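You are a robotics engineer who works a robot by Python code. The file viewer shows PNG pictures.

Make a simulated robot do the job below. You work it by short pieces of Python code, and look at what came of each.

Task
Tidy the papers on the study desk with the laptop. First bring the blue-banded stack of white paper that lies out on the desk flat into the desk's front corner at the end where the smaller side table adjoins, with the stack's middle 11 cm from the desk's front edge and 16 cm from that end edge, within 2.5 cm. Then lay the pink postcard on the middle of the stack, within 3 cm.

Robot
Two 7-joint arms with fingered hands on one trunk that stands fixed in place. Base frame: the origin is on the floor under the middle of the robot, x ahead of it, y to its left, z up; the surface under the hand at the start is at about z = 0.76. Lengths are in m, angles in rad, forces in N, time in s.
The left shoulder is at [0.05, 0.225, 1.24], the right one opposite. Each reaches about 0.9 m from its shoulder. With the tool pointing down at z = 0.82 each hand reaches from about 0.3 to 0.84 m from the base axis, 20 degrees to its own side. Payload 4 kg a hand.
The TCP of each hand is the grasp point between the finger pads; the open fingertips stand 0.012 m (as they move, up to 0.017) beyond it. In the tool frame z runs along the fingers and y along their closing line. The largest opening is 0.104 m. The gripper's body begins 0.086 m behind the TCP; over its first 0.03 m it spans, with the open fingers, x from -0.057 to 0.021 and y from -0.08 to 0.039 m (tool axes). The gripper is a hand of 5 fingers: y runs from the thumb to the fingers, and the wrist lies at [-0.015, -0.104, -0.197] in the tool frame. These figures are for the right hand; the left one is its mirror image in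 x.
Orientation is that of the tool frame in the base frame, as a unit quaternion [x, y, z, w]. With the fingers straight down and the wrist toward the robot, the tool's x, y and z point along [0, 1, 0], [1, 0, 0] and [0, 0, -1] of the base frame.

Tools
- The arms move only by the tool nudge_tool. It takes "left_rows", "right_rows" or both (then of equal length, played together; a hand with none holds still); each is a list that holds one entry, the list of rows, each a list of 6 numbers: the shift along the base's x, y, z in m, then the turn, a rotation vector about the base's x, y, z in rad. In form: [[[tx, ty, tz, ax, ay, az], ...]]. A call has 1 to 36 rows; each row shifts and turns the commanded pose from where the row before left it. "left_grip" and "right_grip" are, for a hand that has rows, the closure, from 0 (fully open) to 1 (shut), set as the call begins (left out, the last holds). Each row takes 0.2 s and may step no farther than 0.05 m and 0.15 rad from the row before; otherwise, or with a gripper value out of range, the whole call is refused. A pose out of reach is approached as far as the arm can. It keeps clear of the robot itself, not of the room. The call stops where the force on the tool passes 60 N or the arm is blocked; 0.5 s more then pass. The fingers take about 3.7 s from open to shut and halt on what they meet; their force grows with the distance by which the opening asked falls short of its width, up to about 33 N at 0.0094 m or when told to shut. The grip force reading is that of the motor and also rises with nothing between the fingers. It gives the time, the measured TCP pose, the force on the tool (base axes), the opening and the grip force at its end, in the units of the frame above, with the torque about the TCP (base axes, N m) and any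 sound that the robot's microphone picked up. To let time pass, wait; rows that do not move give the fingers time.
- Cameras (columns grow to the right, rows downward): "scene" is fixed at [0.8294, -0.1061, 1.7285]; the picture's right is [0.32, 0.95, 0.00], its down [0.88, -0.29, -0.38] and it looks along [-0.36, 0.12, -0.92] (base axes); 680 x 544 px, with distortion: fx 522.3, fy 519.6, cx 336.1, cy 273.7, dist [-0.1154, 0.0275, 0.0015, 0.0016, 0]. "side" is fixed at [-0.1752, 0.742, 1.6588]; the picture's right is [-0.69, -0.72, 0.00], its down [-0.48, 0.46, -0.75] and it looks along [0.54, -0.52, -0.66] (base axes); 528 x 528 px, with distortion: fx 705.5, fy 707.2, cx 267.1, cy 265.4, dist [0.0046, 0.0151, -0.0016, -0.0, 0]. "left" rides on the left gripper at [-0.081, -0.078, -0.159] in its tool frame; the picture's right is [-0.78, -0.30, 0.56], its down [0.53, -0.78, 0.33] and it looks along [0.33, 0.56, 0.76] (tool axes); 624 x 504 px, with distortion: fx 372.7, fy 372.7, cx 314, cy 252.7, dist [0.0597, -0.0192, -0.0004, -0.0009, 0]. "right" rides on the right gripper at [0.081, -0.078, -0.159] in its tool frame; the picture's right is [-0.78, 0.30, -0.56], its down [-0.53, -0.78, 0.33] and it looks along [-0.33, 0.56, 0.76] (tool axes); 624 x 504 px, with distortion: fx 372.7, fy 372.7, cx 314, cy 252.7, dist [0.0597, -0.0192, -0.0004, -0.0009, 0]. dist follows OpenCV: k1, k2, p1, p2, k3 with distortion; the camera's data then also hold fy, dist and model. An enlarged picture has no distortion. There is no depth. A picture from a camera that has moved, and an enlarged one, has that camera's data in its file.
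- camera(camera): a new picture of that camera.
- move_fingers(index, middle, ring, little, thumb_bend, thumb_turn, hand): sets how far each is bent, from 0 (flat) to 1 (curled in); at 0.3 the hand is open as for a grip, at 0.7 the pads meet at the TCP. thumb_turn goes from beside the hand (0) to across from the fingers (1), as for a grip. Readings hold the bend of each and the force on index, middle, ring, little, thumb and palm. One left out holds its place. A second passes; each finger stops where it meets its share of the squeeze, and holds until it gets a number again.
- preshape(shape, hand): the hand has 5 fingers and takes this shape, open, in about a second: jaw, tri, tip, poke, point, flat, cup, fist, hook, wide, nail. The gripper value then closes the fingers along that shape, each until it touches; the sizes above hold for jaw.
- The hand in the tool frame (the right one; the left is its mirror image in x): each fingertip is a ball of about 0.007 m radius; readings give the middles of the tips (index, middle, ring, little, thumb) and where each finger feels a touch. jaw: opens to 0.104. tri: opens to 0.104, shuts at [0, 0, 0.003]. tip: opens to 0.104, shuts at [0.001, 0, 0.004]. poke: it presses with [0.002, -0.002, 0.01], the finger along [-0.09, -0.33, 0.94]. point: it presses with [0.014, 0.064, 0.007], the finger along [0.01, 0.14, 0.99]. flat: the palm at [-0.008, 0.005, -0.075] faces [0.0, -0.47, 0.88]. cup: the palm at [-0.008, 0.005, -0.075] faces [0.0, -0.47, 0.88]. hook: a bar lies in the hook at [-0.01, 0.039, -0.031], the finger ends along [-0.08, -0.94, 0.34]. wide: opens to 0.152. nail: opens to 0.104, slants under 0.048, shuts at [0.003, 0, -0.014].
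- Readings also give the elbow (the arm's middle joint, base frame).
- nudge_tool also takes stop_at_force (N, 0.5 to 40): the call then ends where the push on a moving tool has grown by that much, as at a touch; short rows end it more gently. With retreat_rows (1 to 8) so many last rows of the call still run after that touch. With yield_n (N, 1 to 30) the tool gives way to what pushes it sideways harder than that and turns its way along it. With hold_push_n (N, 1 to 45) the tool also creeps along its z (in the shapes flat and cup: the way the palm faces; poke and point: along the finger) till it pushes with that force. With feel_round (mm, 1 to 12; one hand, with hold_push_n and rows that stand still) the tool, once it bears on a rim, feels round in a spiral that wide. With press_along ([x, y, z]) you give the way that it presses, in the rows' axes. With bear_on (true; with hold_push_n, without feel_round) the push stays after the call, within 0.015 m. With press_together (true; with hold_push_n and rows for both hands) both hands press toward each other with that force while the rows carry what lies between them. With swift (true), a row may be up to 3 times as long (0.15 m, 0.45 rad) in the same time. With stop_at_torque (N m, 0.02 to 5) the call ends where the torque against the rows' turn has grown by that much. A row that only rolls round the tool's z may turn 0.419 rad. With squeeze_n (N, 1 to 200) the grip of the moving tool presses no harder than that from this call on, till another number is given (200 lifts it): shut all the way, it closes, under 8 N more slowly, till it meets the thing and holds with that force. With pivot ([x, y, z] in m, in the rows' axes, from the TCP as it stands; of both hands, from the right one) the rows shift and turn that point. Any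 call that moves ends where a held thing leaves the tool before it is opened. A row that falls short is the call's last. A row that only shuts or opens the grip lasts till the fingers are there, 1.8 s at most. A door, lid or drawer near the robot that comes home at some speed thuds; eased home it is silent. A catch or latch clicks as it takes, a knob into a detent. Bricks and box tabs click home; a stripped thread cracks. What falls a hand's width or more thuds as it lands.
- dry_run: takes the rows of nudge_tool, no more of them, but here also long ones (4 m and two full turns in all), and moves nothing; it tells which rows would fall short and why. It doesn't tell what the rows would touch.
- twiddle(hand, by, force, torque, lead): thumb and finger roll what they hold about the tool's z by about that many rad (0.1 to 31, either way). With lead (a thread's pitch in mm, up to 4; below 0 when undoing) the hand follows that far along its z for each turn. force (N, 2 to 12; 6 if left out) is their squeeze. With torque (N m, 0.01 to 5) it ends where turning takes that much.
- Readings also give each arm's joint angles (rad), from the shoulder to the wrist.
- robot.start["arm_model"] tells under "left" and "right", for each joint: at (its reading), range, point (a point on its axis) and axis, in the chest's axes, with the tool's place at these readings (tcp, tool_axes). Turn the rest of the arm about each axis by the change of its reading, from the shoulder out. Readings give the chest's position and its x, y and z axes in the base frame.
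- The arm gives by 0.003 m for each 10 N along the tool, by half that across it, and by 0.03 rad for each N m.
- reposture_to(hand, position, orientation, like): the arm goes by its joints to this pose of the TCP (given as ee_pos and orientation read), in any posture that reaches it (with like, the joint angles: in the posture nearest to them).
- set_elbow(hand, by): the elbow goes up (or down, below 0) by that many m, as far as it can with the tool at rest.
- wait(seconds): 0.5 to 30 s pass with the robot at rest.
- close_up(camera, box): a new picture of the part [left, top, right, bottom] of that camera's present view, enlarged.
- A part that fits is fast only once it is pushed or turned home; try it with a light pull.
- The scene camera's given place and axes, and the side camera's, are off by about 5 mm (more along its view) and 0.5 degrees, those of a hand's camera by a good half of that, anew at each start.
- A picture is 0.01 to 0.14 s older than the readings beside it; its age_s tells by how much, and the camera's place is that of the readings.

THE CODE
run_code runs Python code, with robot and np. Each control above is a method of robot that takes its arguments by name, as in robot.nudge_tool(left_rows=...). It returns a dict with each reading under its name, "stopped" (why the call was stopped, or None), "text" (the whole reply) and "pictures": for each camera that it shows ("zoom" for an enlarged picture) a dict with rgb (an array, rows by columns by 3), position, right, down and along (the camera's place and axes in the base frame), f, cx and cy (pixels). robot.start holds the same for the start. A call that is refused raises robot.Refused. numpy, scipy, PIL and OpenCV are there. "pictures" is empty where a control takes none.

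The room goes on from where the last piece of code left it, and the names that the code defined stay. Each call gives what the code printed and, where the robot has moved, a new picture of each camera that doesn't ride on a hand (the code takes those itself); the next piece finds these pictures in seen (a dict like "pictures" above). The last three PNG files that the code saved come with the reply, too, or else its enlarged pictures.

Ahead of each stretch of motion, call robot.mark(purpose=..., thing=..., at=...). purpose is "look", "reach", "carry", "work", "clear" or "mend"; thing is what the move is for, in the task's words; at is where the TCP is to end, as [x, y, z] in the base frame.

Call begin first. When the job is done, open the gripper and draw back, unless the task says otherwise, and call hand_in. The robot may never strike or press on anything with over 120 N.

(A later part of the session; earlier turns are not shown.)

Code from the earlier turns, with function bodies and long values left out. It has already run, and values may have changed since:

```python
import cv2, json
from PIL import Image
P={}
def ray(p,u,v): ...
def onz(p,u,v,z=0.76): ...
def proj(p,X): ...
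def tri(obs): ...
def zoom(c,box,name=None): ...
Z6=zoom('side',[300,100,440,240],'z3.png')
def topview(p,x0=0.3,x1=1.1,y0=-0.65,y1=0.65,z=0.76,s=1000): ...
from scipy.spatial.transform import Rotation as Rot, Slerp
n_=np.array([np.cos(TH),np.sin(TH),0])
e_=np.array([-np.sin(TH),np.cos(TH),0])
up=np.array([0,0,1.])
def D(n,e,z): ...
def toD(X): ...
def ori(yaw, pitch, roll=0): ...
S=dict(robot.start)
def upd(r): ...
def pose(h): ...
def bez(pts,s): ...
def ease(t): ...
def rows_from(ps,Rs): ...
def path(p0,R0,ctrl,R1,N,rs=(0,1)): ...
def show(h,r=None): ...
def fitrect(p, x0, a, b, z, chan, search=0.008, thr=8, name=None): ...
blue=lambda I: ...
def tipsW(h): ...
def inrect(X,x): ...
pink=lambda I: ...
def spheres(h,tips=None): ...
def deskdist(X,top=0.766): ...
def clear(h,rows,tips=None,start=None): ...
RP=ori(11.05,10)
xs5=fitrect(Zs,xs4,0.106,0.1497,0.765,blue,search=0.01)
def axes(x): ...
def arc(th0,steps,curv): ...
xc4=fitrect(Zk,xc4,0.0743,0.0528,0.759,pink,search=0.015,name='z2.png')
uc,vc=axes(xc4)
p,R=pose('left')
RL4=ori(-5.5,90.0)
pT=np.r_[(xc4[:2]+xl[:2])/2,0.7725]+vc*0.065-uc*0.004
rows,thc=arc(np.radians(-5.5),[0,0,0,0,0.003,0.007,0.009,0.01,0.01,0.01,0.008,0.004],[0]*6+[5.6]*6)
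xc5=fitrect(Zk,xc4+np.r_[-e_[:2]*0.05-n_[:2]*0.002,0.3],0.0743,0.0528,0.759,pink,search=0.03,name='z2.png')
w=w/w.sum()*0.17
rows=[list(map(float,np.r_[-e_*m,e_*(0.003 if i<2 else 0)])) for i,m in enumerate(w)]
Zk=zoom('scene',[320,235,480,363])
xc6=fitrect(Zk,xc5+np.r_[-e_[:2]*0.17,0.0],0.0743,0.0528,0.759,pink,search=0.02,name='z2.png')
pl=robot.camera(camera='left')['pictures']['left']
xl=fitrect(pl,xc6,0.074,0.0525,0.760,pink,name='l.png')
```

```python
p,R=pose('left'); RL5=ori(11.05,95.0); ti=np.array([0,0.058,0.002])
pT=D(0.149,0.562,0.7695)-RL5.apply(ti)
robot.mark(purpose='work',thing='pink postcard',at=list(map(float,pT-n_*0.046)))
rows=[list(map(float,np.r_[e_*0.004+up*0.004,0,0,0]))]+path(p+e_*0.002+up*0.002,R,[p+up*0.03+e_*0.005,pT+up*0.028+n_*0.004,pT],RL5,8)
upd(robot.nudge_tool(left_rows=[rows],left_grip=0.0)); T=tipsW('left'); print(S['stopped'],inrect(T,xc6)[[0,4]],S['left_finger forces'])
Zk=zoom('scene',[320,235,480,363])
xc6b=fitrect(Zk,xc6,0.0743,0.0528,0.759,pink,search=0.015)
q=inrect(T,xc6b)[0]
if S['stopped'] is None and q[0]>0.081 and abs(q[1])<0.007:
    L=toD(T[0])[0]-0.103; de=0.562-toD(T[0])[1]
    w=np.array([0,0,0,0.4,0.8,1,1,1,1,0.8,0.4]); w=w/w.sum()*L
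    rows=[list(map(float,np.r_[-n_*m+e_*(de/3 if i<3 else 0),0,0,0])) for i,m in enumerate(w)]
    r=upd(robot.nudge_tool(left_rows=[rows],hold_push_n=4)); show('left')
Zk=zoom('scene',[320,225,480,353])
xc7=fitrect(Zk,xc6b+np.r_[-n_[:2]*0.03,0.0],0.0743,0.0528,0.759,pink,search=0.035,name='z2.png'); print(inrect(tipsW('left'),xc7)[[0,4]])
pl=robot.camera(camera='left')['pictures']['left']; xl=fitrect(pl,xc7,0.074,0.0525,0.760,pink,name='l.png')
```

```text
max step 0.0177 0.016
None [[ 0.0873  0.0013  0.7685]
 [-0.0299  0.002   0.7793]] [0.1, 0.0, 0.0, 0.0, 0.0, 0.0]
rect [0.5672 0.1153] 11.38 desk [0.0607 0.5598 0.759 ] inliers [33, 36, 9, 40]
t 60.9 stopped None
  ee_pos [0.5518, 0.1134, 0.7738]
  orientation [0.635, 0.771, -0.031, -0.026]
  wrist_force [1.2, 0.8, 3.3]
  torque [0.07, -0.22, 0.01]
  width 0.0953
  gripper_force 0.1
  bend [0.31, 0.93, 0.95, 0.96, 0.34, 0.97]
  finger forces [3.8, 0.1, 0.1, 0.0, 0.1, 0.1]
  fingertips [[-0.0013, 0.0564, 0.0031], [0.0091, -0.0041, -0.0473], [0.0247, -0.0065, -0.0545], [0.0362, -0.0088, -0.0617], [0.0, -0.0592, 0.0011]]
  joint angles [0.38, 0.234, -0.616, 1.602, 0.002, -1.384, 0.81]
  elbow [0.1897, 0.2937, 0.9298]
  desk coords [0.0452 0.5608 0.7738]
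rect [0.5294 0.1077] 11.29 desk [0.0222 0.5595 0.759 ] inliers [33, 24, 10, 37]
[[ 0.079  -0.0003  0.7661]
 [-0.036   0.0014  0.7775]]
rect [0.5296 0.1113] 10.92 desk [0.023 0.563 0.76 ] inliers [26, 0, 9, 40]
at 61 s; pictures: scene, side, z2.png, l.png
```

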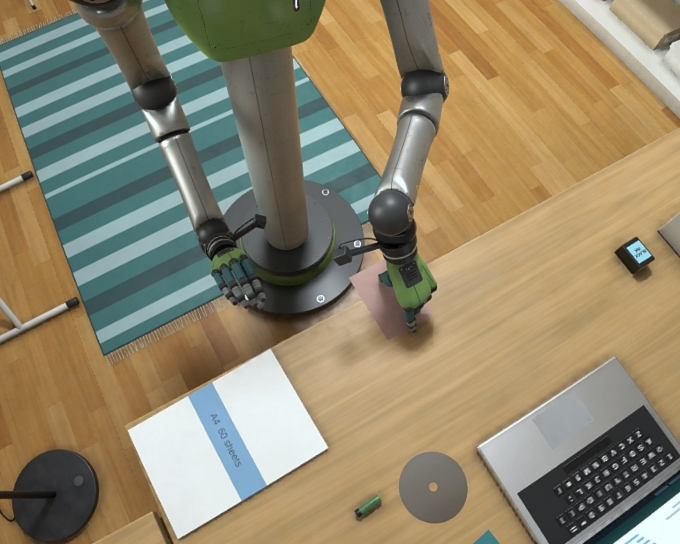

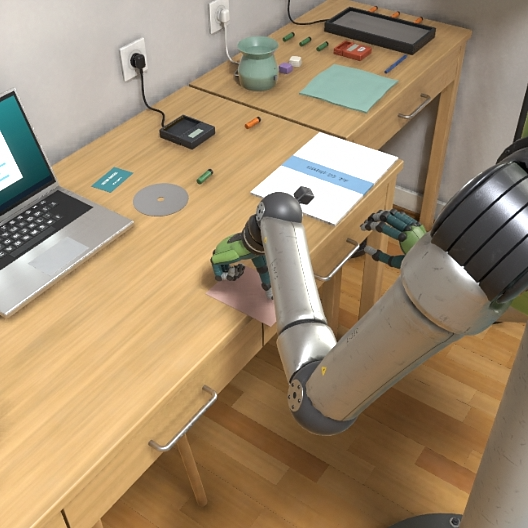

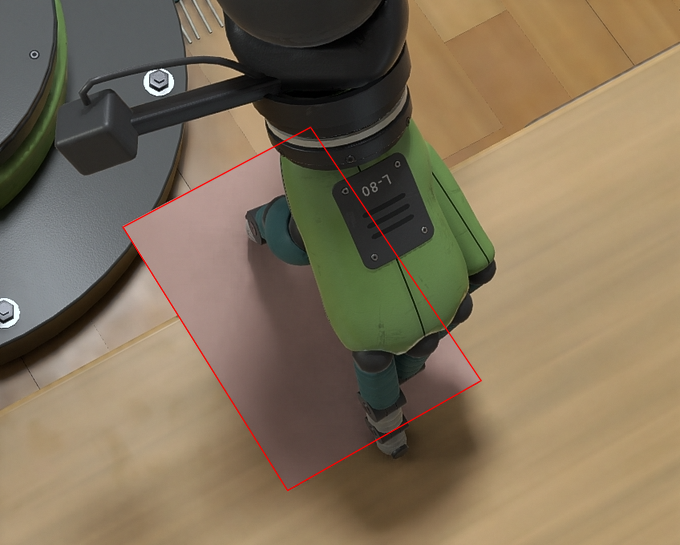

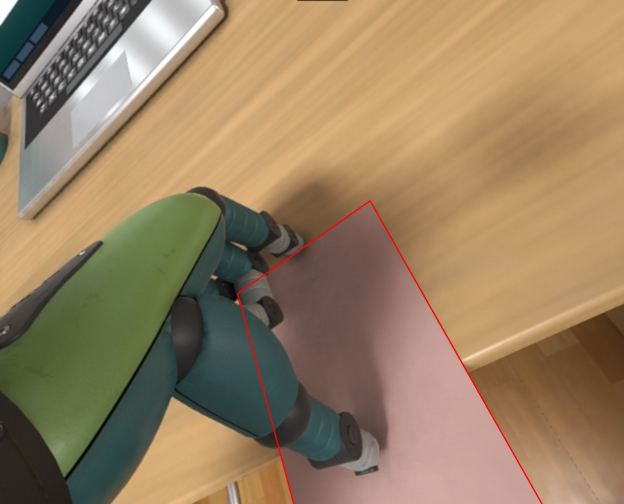

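```python
p,R=pose('left'); pr_,Rr=pose('right')
pLr=np.array([0.52,0.40,0.96])
first=[list(map(float,np.r_[n_*0.005+up*0.001,0,0,0])),list(map(float,np.r_[n_*0.005+up*0.006,0,0,0]))]
p1=p+n_*0.008+up*0.006
ts=np.linspace(0.14,1,15); ss=(ease(ts)-ease(ts[0]))/(1-ease(ts[0])); sl=Slerp([0,1],Rot.concatenate([R,ori(8,90)]))
rowsL=first+rows_from([bez([p1,p1+up*0.09,pLr-[0,0.12,0.02],pLr],s) for s in ss],[sl(float(min(s,1))) for s in ss])
pPre=D(-0.078,0.562,0.765)
rowsR=[[0]*6]*3+path(pr_,Rr,[D(-0.10,0.46,0.775),D(-0.105,0.562,0.767),pPre],RP,13)
d=robot.dry_run(left_rows=[rowsL],right_rows=[rowsR])['text']; print(d, np.linalg.norm(np.array(rowsL)[:,:3],axis=1).max())
if d.startswith('every'):
    robot.mark(purpose='reach',thing='pink postcard',at=list(map(float,D(-0.035,0.562,0.762))))
    upd(robot.nudge_tool(left_rows=[rowsL],right_rows=[rowsR])); show('right')
Zk=zoom('scene',[300,220,460,348])
xc8=fitrect(Zk,xc7,0.0743,0.0528,0.759,pink,search=0.02,name='z2.png'); print(inrect(tipsW('right'),xc8))
pr=robot.camera(camera='right')['pictures']['right']; Image.fromarray(pr['rgb']).save('r.png')
```

```text
max step 0.0352 0.0
every row is in reach
left fingertips at the last pose, as now bent (base frame): [[0.578, 0.409, 0.955], [0.516, 0.409, 1.005], [0.511, 0.425, 1.013], [0.509, 0.435, 1.02], [0.463, 0.393, 0.957]]
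right fingertips at the last pose, as now bent (base frame): [[0.439, 0.099, 0.792], [0.442, 0.082, 0.792], [0.441, 0.066, 0.793], [0.432, 0.049, 0.796], [0.429, 0.091, 0.737]] 0.03994156398773243
t 65.1 stopped None
  ee_pos [0.4301, 0.0913, 0.7651]
  orientation [0.486, 0.592, 0.496, 0.409]
  wrist_force [0.1, -0.6, -0.1]
  torque [0.01, 0.01, 0.01]
  width 0.0405
  gripper_force 0.0
  bend [0.54, 0.54, 0.54, 0.54, 0.54, 1.0]
  finger forces [0.1, 0.0, 0.0, 0.0, 0.1, 0.0]
  fingertips [[0.0065, 0.0277, 0.0035], [-0.0106, 0.0277, 0.0041], [-0.0271, 0.029, 0.0], [-0.0427, 0.03, -0.0132], [0.0002, -0.0275, 0.0036]]
  joint angles [-0.014, -0.112, -0.824, 0.916, 0.539, 1.236, -0.6]
  elbow [0.0609, -0.1721, 0.895]
  desk coords [-0.0784  0.5625  0.7651]
rect [0.5287 0.1077] 11.25 desk [0.0214 0.5597 0.759 ] inliers [40, 31, 40, 35]
[[-0.0916  0.0097  0.7918]
 [-0.0911 -0.0074  0.7917]
 [-0.0949 -0.0239  0.7937]
 [-0.1078 -0.0395  0.797 ]
 [-0.1011  0.0033  0.7374]]
at 65 s; pictures: scene, side, z2.png, r.png
```

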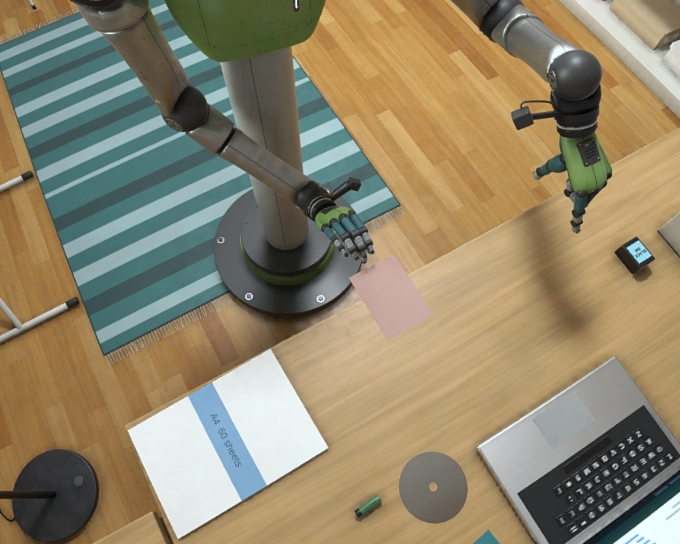

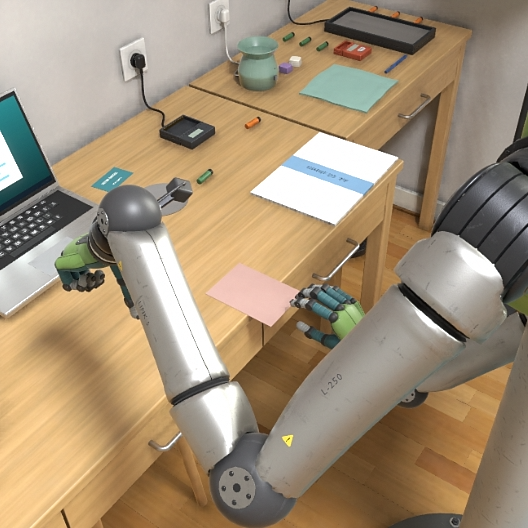

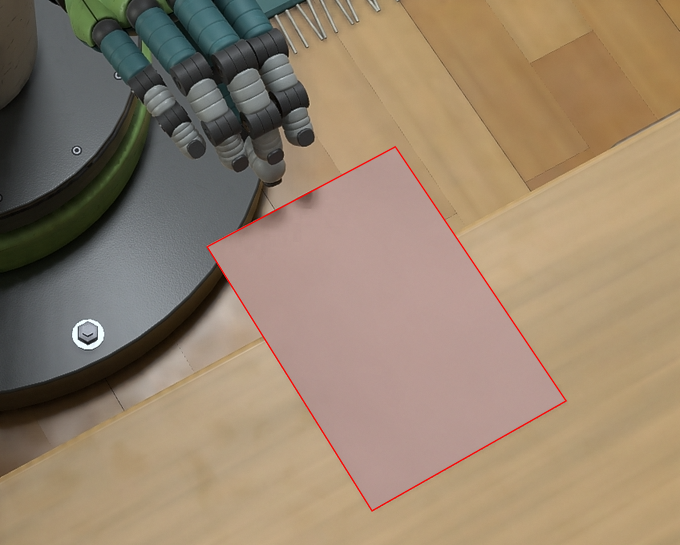

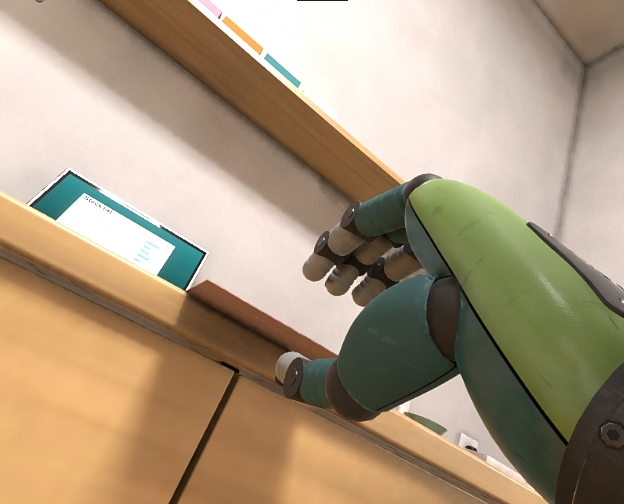

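```python
print(toD(tri([(Zk,395.5,147),(pr,205,279)])[0]))
p,R=pose('right'); pG=D(-0.036,0.562,0.764)
upd(robot.nudge_tool(right_rows=[path(p,R,[pG],RP,6)],right_grip=0.74)); print(S['stopped'],S['right_width'],S['right_finger forces'],toD(S['right_ee_pos']))
r=upd(robot.nudge_tool(right_rows=[[[0]*6]],right_grip=1.0,squeeze_n=8)); show('right'); print(S.get('right_touch'))
Zk=zoom('scene',[300,220,460,348],'z1.png')
Zk2=zoom('side',[195,235,355,395],'z2.png')
pr=robot.camera(camera='right')['pictures']['right']; Image.fromarray(pr['rgb']).save('r.png')
```

```text
[-0.0512  0.6124  0.7634]
max step 0.0106 0.001
None 0.0263 [0.0, 0.0, 0.0, 0.0, 0.1, 0.1] [-0.0352  0.5607  0.7638]
t 70.6 stopped None
  ee_pos [0.4726, 0.0981, 0.7638]
  orientation [0.486, 0.593, 0.496, 0.408]
  wrist_force [0.7, -0.3, 0.1]
  torque [0.01, -0.01, -0.02]
  width 0.0
  gripper_force 8.2
  bend [0.7, 0.71, 0.71, 0.72, 0.69, 1.0]
  finger forces [2.8, 1.3, 0.1, 0.0, 3.7, 0.0]
  fingertips [[0.0057, 0.0041, 0.0042], [-0.0113, 0.004, 0.0034], [-0.0269, 0.0006, 0.0003], [-0.0431, 0.0022, -0.0124], [-0.0004, -0.0087, 0.0026]]
  joint angles [0.154, -0.12, -0.983, 0.777, 0.757, 1.29, -0.623]
  elbow [0.1145, -0.1655, 0.9024]
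  desk coords [-0.0354  0.561   0.7638]
[[0.0058, -0.0017, 0.0045], [-0.0113, -0.0021, 0.0054], None, None, [0.0006, -0.0027, 0.0023]]
at 71 s; pictures: scene, side, z1.png, z2.png, r.png
```

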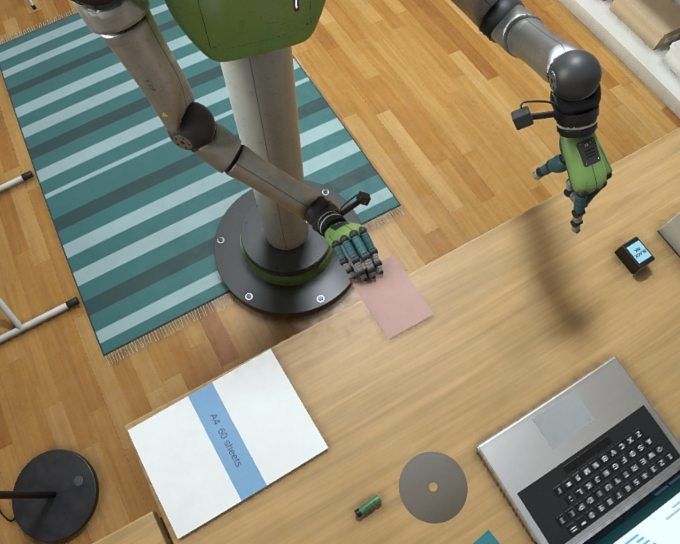

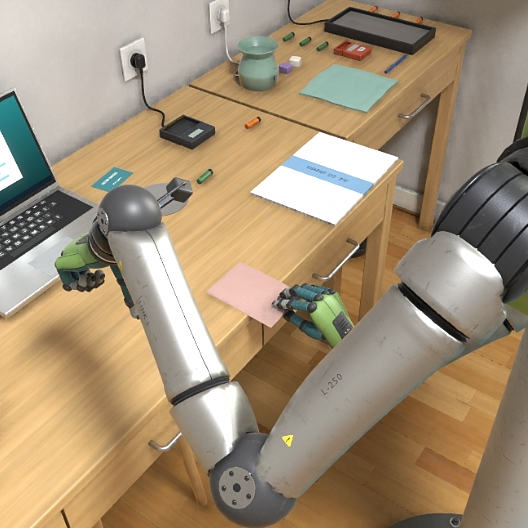

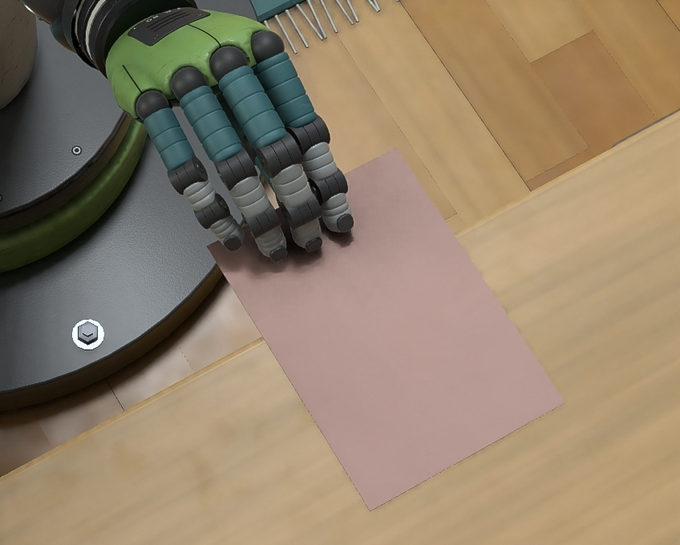

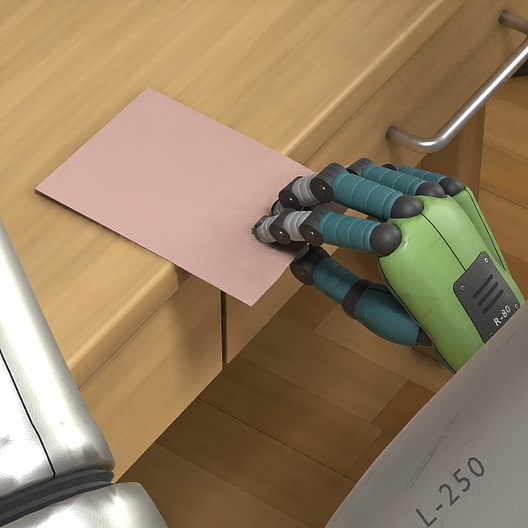

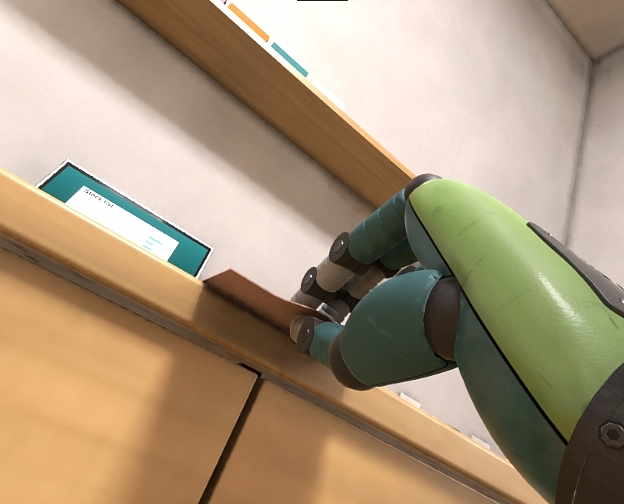

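```python
zoom('right',[190,240,370,385],'z3.png')
p,R=pose('right')
robot.mark(purpose='carry',thing='pink postcard',at=list(map(float,D(0.055,0.158,0.795))))
upd(robot.nudge_tool(right_rows=[path(p,R,[p+up*0.04,p+up*0.07+n_*0.03-e_*0.02],RP,8)])); show('right'); print(S.get('right_touch'))
Zk=zoom('scene',[290,235,460,371],'z1.png')
Zk2=zoom('side',[195,200,355,360],'z2.png')
pr=robot.camera(camera='right')['pictures']['right']; Image.fromarray(pr['rgb']).save('r.png')
```

```text
max step 0.0154 0.001
t 74.9 stopped None
  ee_pos [0.5062, 0.0851, 0.8341]
  orientation [0.489, 0.589, 0.498, 0.407]
  wrist_force [-0.4, 0.5, -0.4]
  torque [-0.04, -0.02, 0.0]
  width 0.0
  gripper_force 8.0
  bend [0.71, 0.71, 0.72, 0.72, 0.68, 1.0]
  finger forces [4.3, 2.0, 0.0, 0.0, 6.4, 0.0]
  fingertips [[0.0058, 0.003, 0.0042], [-0.0107, 0.0025, 0.003], [-0.0264, -0.0008, 0.0], [-0.0423, 0.0006, -0.0122], [-0.0007, -0.008, 0.0023]]
  joint angles [0.188, 0.026, -1.042, 1.136, 0.955, 1.119, -0.813]
  elbow [0.1254, -0.2186, 0.8981]
  desk coords [-0.0049  0.5418  0.8341]
[[0.0057, -0.0021, 0.0022], [-0.0111, -0.0023, 0.0029], None, None, [0.0003, -0.0023, 0.0022]]
at 75 s; pictures: scene, side, z1.png, z2.png, r.png
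```

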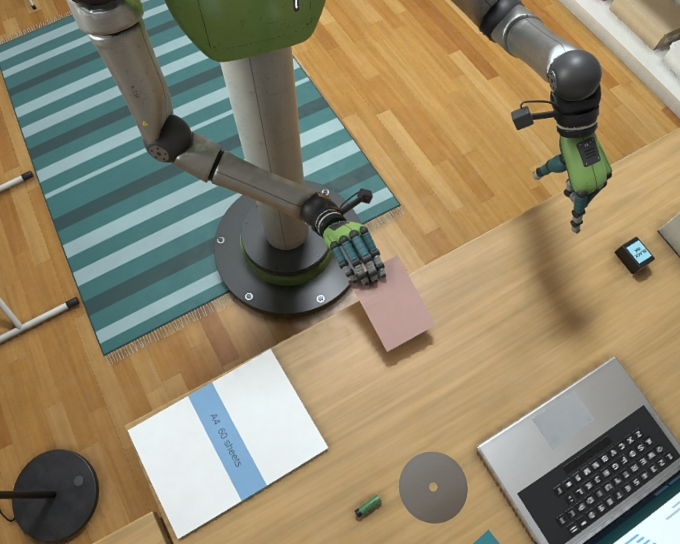

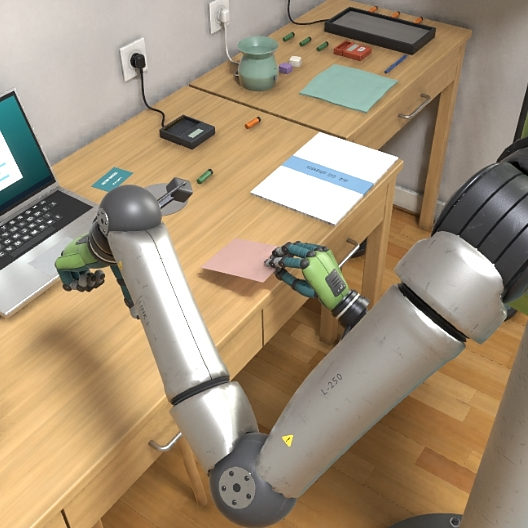

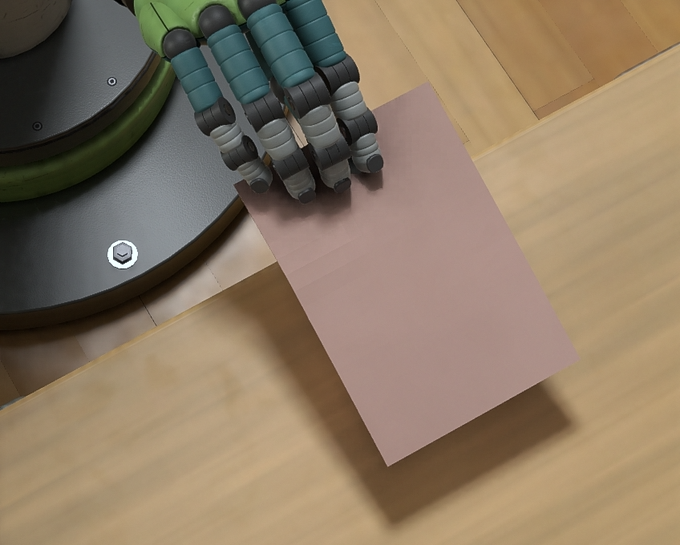

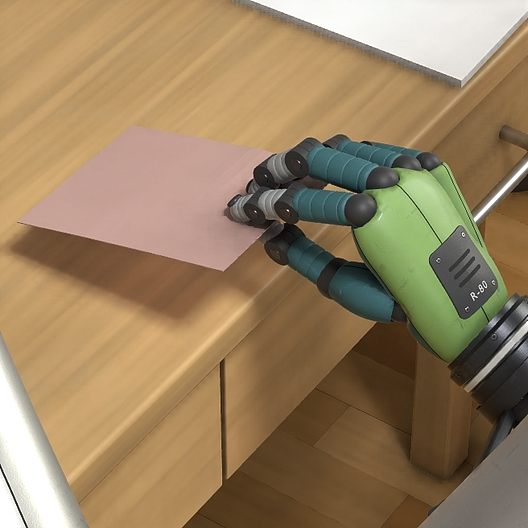

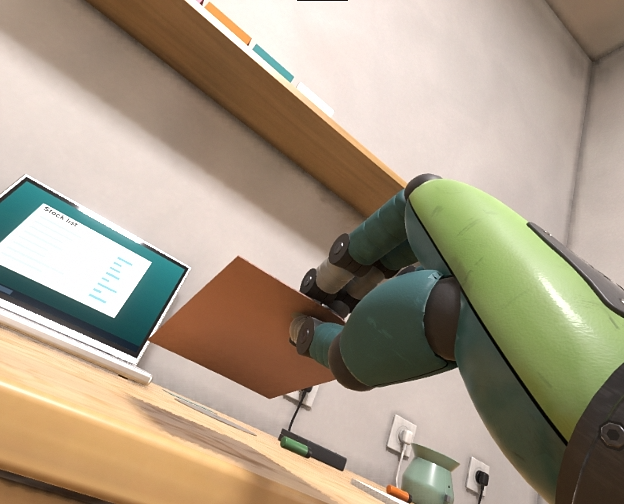

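```python
p,R=pose('right')
obs={'FL':[(Zk,579,358),(Zk2,18,223),(pr,149,340)],'FR':[(Zk,388,467),(Zk2,134,126),(pr,269,398)],'NL':[(Zk,428,83),(Zk2,222,271),(pr,239,256)]}
CT={}
for k,o in obs.items():
    X,e=tri([o[0],o[2]]); X2,e2=tri(o); CT[k]=R.inv().apply(X-p); print(k,toD(X),e,toD(X2),e2,CT[k])
cc=(CT['NL']+CT['FR'])/2; print('centre tool',cc,toD(p+R.apply(cc)),np.linalg.norm(CT['NL']-CT['FL']),np.linalg.norm(CT['FR']-CT['FL']))
# thumb outline in the plane tool x=0 (side camera), relative to the pinch
def onplane(cam,u,v,x=0.0):
    o,r=ray(cam,u,v); o=R.inv().apply(o-p); r=R.inv().apply(r); return o+r*(x-o[0])/r[0]
Zt=zoom('side',[255,235,375,345],'z2.png'); Zr=zoom('right',[270,250,490,430],'z3.png')
print(proj(Zt,tipsW('right')),proj(Zr,tipsW('right')))
print(onplane(Zk2,222,271,CT['NL'][0]))
for u,v in [(303,337),(305,357),(352,389),(400,380),(440,345)]: print((u,v),onplane(pr,u,v,0.0))
```

```text
FL [0.122  0.5903 0.8012] [0.0002, 0.0002] [0.1165 0.5905 0.798 ] [0.0051, 0.0056, 0.0029] [ 0.0485 -0.0109  0.1307]
FR [0.1223 0.4858 0.8009] [0.0001, 0.0001] [0.1163 0.486  0.7978] [0.0054, 0.0072, 0.0038] [-0.056  -0.0103  0.1311]
NL [-0.0193  0.5914  0.8401] [0.0005, 0.0005] [-0.0255  0.5922  0.8357] [0.0046, 0.0043, 0.0025] [ 0.0496  0.0031 -0.0152]
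centre tool [-0.0032 -0.0036  0.0579] [0.0515 0.5386 0.8205] 0.14657598410117853 0.10448618413274811
[[ 34.988  139.4154]
 [ 60.9902 119.5469]
 [ 89.9428 107.6331]
 [135.6179  91.4941]
 [ 51.7844 154.0098]] [[ 76.7471 180.5199]
 [148.5634 223.5508]
 [216.4064 274.9117]
 [322.6811 297.2436]
 [ 91.2013 248.9916]]
[ 0.0496 -0.003  -0.025 ]
(303, 337) [ 0.     -0.0083 -0.001 ]
(305, 357) [ 0.     -0.02   -0.0096]
(352, 389) [ 0.     -0.0373 -0.0503]
(400, 380) [ 0.     -0.0357 -0.073 ]
(440, 345) [ 0.     -0.0261 -0.0869]
at 77 s; pictures: z2.png, z3.png
```

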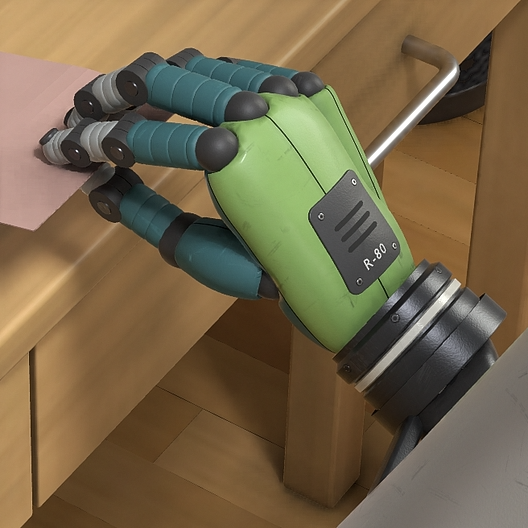

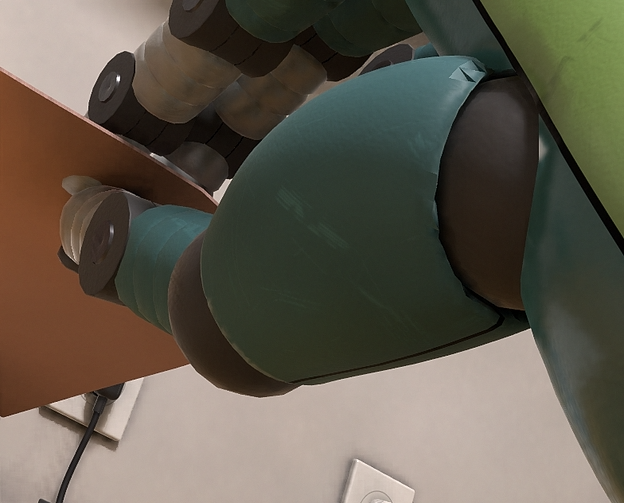

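```python
p,R=pose('right'); RQ=ori(12.8,15); pQ=D(0.064,0.160,0.805)
rows=path(p,R,[D(0.03,0.40,0.86),D(0.064,0.165,0.875),pQ],RQ,18)
d=robot.dry_run(right_rows=[rows])['text']; print(d)
if d.startswith('every'):
    robot.mark(purpose='carry',thing='pink postcard',at=list(map(float,pQ)))
    upd(robot.nudge_tool(right_rows=[rows])); show('right'); print(S.get('right_touch'))
Zk=zoom('scene',[100,310,392,544],'z1.png')
Zk2=zoom('side',[245,95,425,275],'z2.png')
pr=robot.camera(camera='right')['pictures']['right']; Image.fromarray(pr['rgb']).save('r.png')
xs6=fitrect(Zk,xs5,0.106,0.1497,0.765,blue,search=0.01)
```

```text
max step 0.0427 0.008
every row is in reach
right fingertips at the last pose, as now bent (base frame): [[0.65, -0.27, 0.805], [0.653, -0.286, 0.807], [0.653, -0.303, 0.805], [0.645, -0.321, 0.809], [0.646, -0.276, 0.795]]
t 83.4 stopped None
  ee_pos [0.6468, -0.2766, 0.804]
  orientation [0.497, 0.618, 0.473, 0.384]
  wrist_force [-0.1, -0.1, 0.1]
  torque [0.02, -0.01, 0.0]
  width 0.0
  gripper_force 8.0
  bend [0.71, 0.71, 0.72, 0.72, 0.69, 1.0]
  finger forces [4.3, 1.8, 0.0, 0.0, 6.1, 0.0]
  fingertips [[0.0059, 0.0018, 0.0052], [-0.0107, 0.0025, 0.003], [-0.0264, -0.0008, 0.0], [-0.0423, 0.0006, -0.0122], [-0.0003, -0.0086, 0.0029]]
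  joint angles [0.438, 0.552, -0.986, 0.89, 0.962, 1.044, -0.068]
  elbow [0.1901, -0.3961, 0.9712]
  desk coords [0.0637 0.1599 0.804 ]
[[0.0061, -0.0026, 0.0029], [-0.0109, -0.0015, 0.003], None, None, [-0.0003, -0.0026, 0.0033]]
rect [ 0.6954 -0.2697] 12.91 desk [0.1127 0.1574 0.765 ] inliers [40, 32, 40, 40]
at 84 s; pictures: scene, side, z1.png, z2.png, r.png
```

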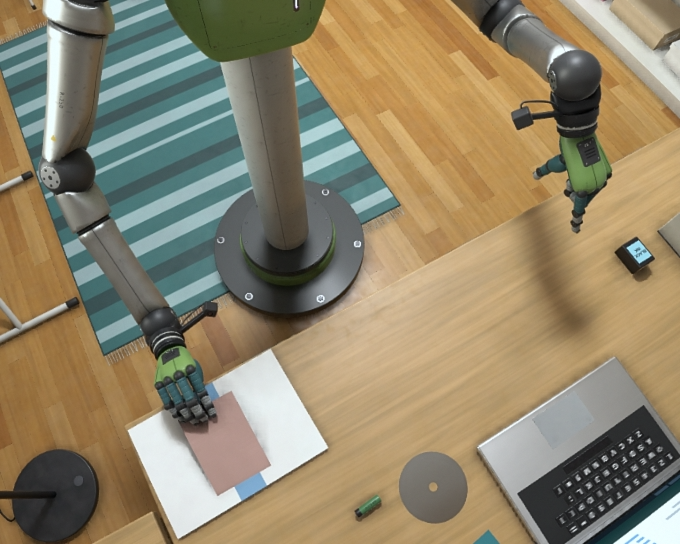

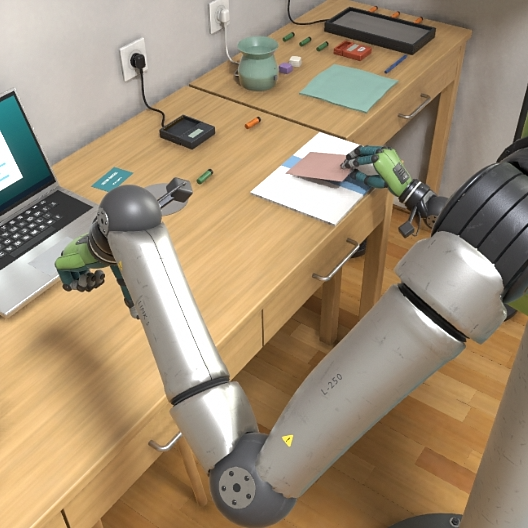

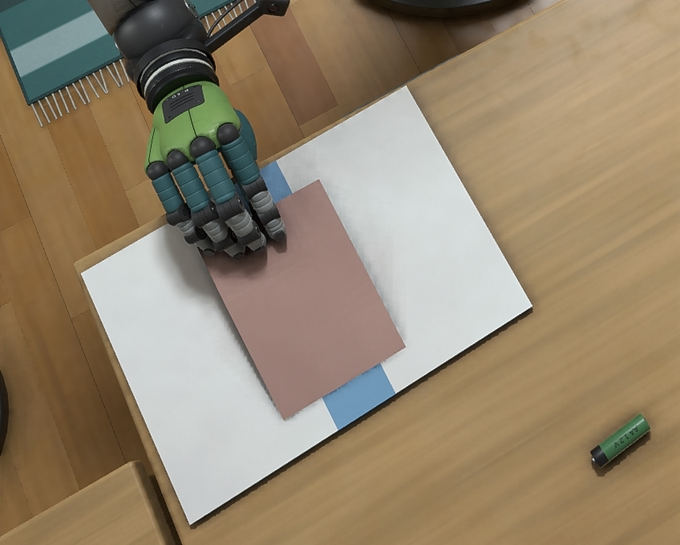

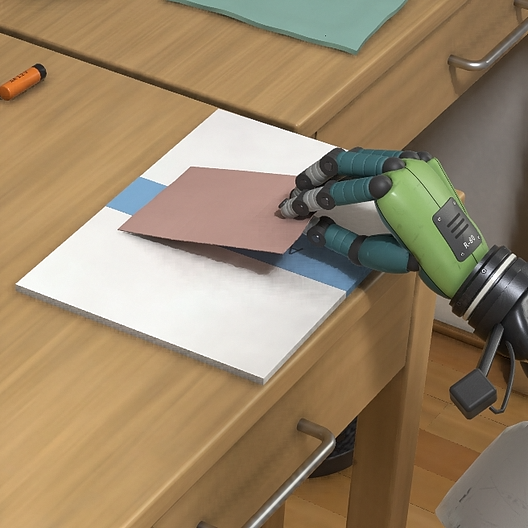

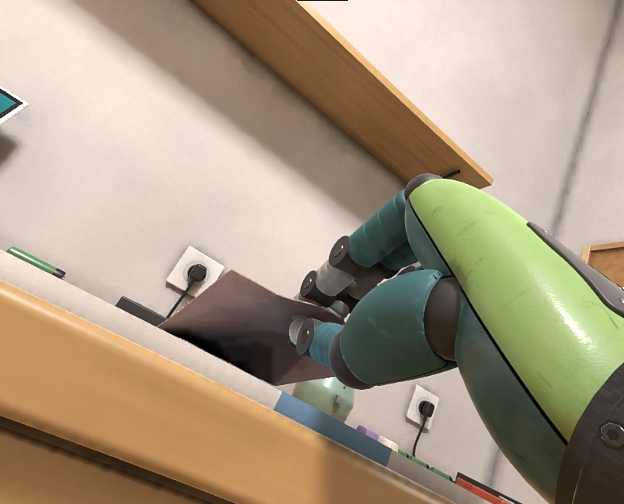

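```python
q=inrect(np.array([onz(Zk,405,347,0.766),onz(Zk,286,419,0.766)]),xs6); print(q)
p,R=pose('right'); pE=D(-0.10,0.155,0.87)
if abs(q[:,0].mean()-0.074)<0.008 and abs(q[:,1].mean())<0.008:
    robot.mark(purpose='clear',thing='pink postcard',at=list(map(float,pE)))
    upd(robot.nudge_tool(right_rows=[[[0]*6]],right_grip=0.8)); show('right'); print(tipsW('right'))
Zk=zoom('scene',[100,310,392,544],'z1.png')
Zk2=zoom('side',[275,115,405,245],'z2.png')
Zr=zoom('right',[150,220,450,462],'z3.png')
```

```text
[[ 0.0803  0.0481  0.766 ]
 [ 0.0783 -0.0556  0.766 ]]
t 85.3 stopped None
  ee_pos [0.6468, -0.2768, 0.804]
  orientation [0.496, 0.618, 0.473, 0.384]
  wrist_force [1.0, 0.6, -0.2]
  torque [0.0, 0.02, 0.0]
  width 0.0215
  gripper_force 0.1
  bend [0.62, 0.62, 0.62, 0.63, 0.62, 1.0]
  finger forces [0.0, 0.0, 0.0, 0.0, 0.1, 0.0]
  fingertips [[0.0047, 0.0168, 0.0044], [-0.0108, 0.0178, 0.0044], [-0.0273, 0.0181, 0.0002], [-0.0423, 0.0197, -0.0119], [-0.0001, -0.0179, 0.0031]]
  joint angles [0.436, 0.552, -0.986, 0.89, 0.962, 1.044, -0.068]
  elbow [0.1901, -0.3961, 0.9712]
  desk coords [0.0637 0.1597 0.804 ]
[[ 0.6542 -0.2703  0.8191]
 [ 0.6577 -0.2854  0.8201]
 [ 0.6573 -0.3024  0.8216]
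 [ 0.6495 -0.3194  0.8263]
 [ 0.6453 -0.2773  0.7859]]
at 86 s; pictures: scene, side, z1.png, z2.png, z3.png
```

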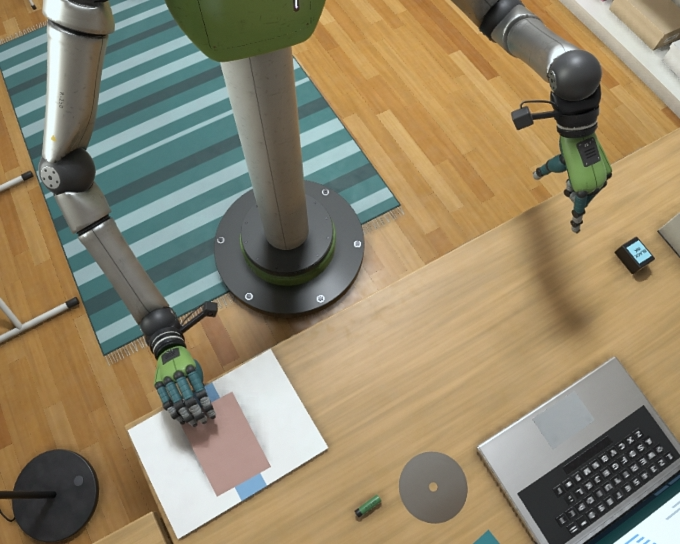

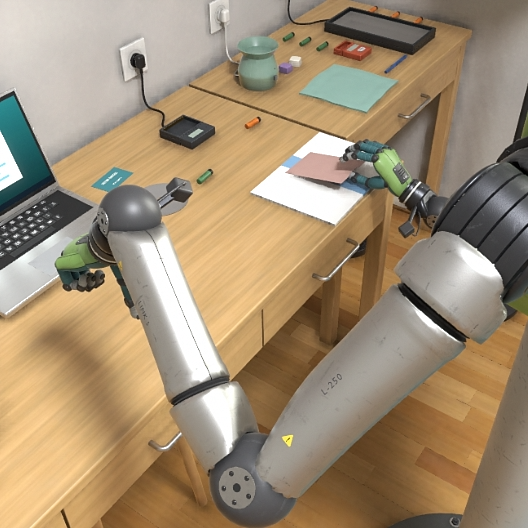

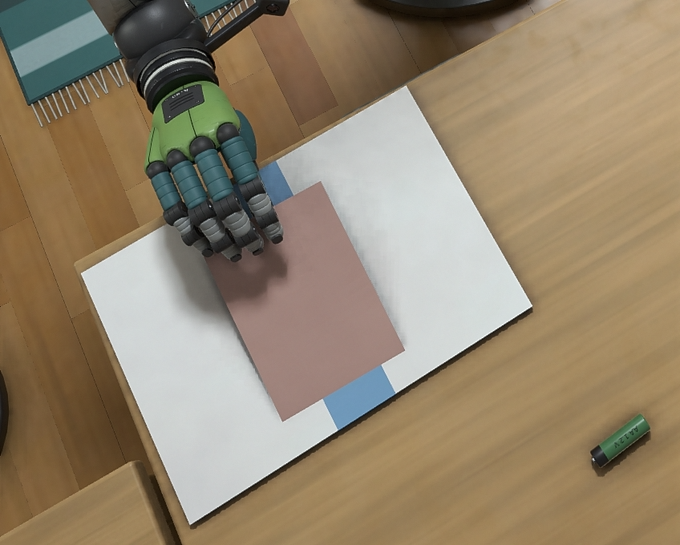

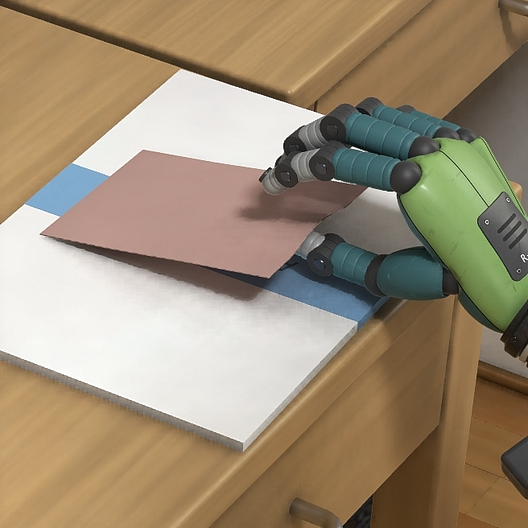

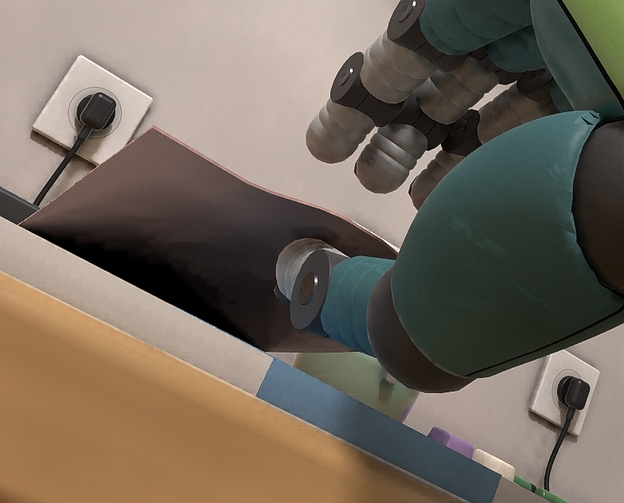

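```python
p,R=pose('right'); uS,vS=axes(xs6)
upd(robot.nudge_tool(right_rows=[path(p,R,[p-uS*0.042-up*0.003],R,6)])); print(S['stopped'],toD(S['right_ee_pos']),S['right_finger forces'])
Zk=zoom('scene',[100,310,392,544])
xc9=fitrect(Zk,xs6+np.r_[uS[:2]*0.005-vS[:2]*0.004,0],0.0745,0.053,0.766,lambda I:-I[...,2],search=0.02); print(inrect(np.r_[xc9[:2],0],xs6))
Image.fromarray(Zk['rgb']).save('z1.png')
Zk2=zoom('side',[275,125,385,235],'z2.png')
Zr=zoom('right',[170,260,410,454],'z3.png')
```

```text
max step 0.0105 0.0
None [0.0226 0.1593 0.8021] [0.0, 0.0, 0.0, 0.1, 0.1, 0.0]
rect [ 0.7023 -0.2717] 10.91 desk [0.1192 0.154  0.766 ] inliers [40, 40, 40, 40]
[[ 0.0063 -0.0035  0.    ]]
at 90 s; pictures: scene, side, z1.png, z2.png, z3.png
```

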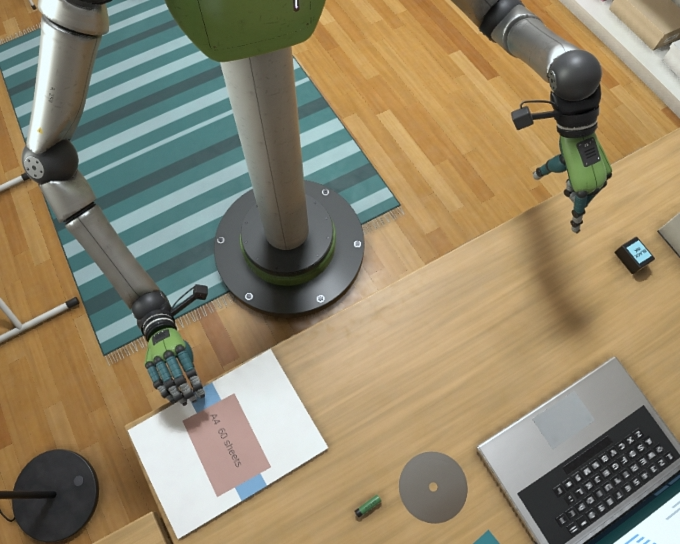

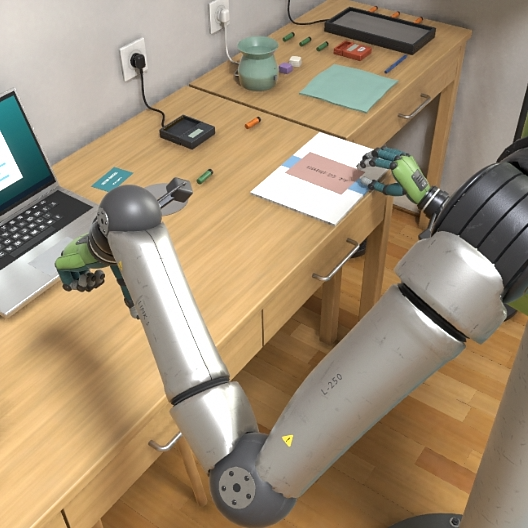

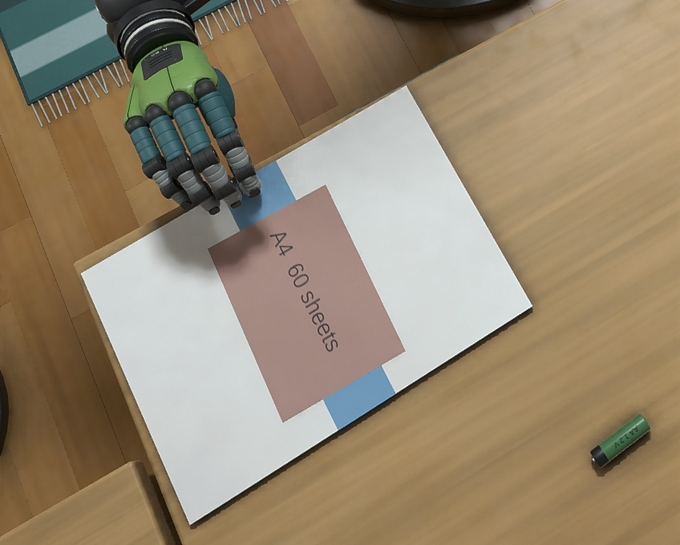

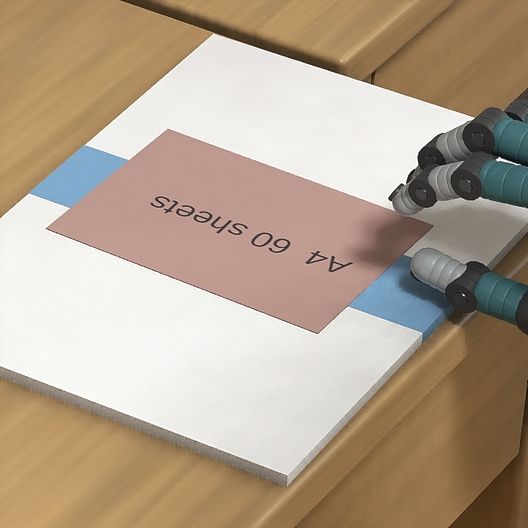

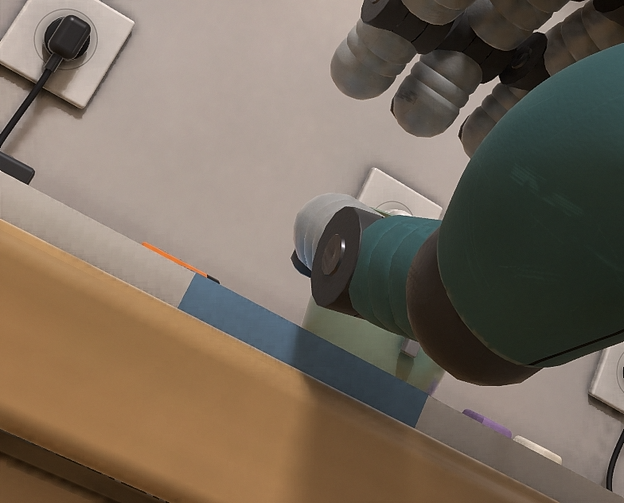

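```python
p,R=pose('right'); pE=D(-0.10,0.16,0.92)
robot.mark(purpose='clear',thing='pink postcard',at=list(map(float,pE)))
upd(robot.nudge_tool(right_rows=[path(p,R,[p-n_*0.07+up*0.04,pE],ori(12,25),9)],right_grip=0.0)); print(S['stopped'],S['right_width'],S['left_width'],S['right_ee_pos'])
Zk=zoom('scene',[100,310,392,544],'z1.png')
xsF=fitrect(Zk,xs6,0.106,0.1497,0.765,blue,search=0.01)
xcF=fitrect(Zk,xc9,0.0745,0.053,0.766,lambda I:-I[...,2],search=0.01); print(inrect(np.r_[xcF[:2],0],xsF))
print('desk corner now',toD(onz(Zk,73,264)))
Zk2=zoom('side',[245,95,425,275],'z2.png')
xsS=fitrect(Zk2,xsF+[-0.008,-0.003,0],0.105,0.1485,0.766,blue,search=0.012)
cS=onz(Z6,390,228); print('side cam: middle from front/end',(np.r_[xsS[:2],0]-cS)@n_,(np.r_[xsS[:2],0]-cS)@e_)
A=np.hstack([cv2.absdiff(robot.camera(camera=c)['pictures'][c]['rgb'],P[c]['rgb'])[:528] for c in ('scene','side')]); Image.fromarray(np.clip(A.astype(int)*2,0,255).astype('u1')).save('diff.png')
```

```text
max step 0.0295 0.03
None 0.0979 0.0964 [0.4847, -0.3092, 0.9191]
rect [ 0.6953 -0.2697] 12.9 desk [0.1127 0.1573 0.765 ] inliers [40, 40, 40, 40]
rect [ 0.7023 -0.2717] 10.91 desk [0.1191 0.154  0.766 ] inliers [40, 40, 40, 40]
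[[ 0.0064 -0.0035  0.    ]]
desk corner now [ 0.0004 -0.0003  0.76  ]
rect [ 0.685  -0.2722] 12.9 desk [0.102  0.1568 0.766 ] inliers [40, 32, 40, 0]
side cam: middle from front/end 0.11294771156729348 0.15814458531659945
at 92 s; pictures: scene, side, z1.png, z2.png, diff.png
```

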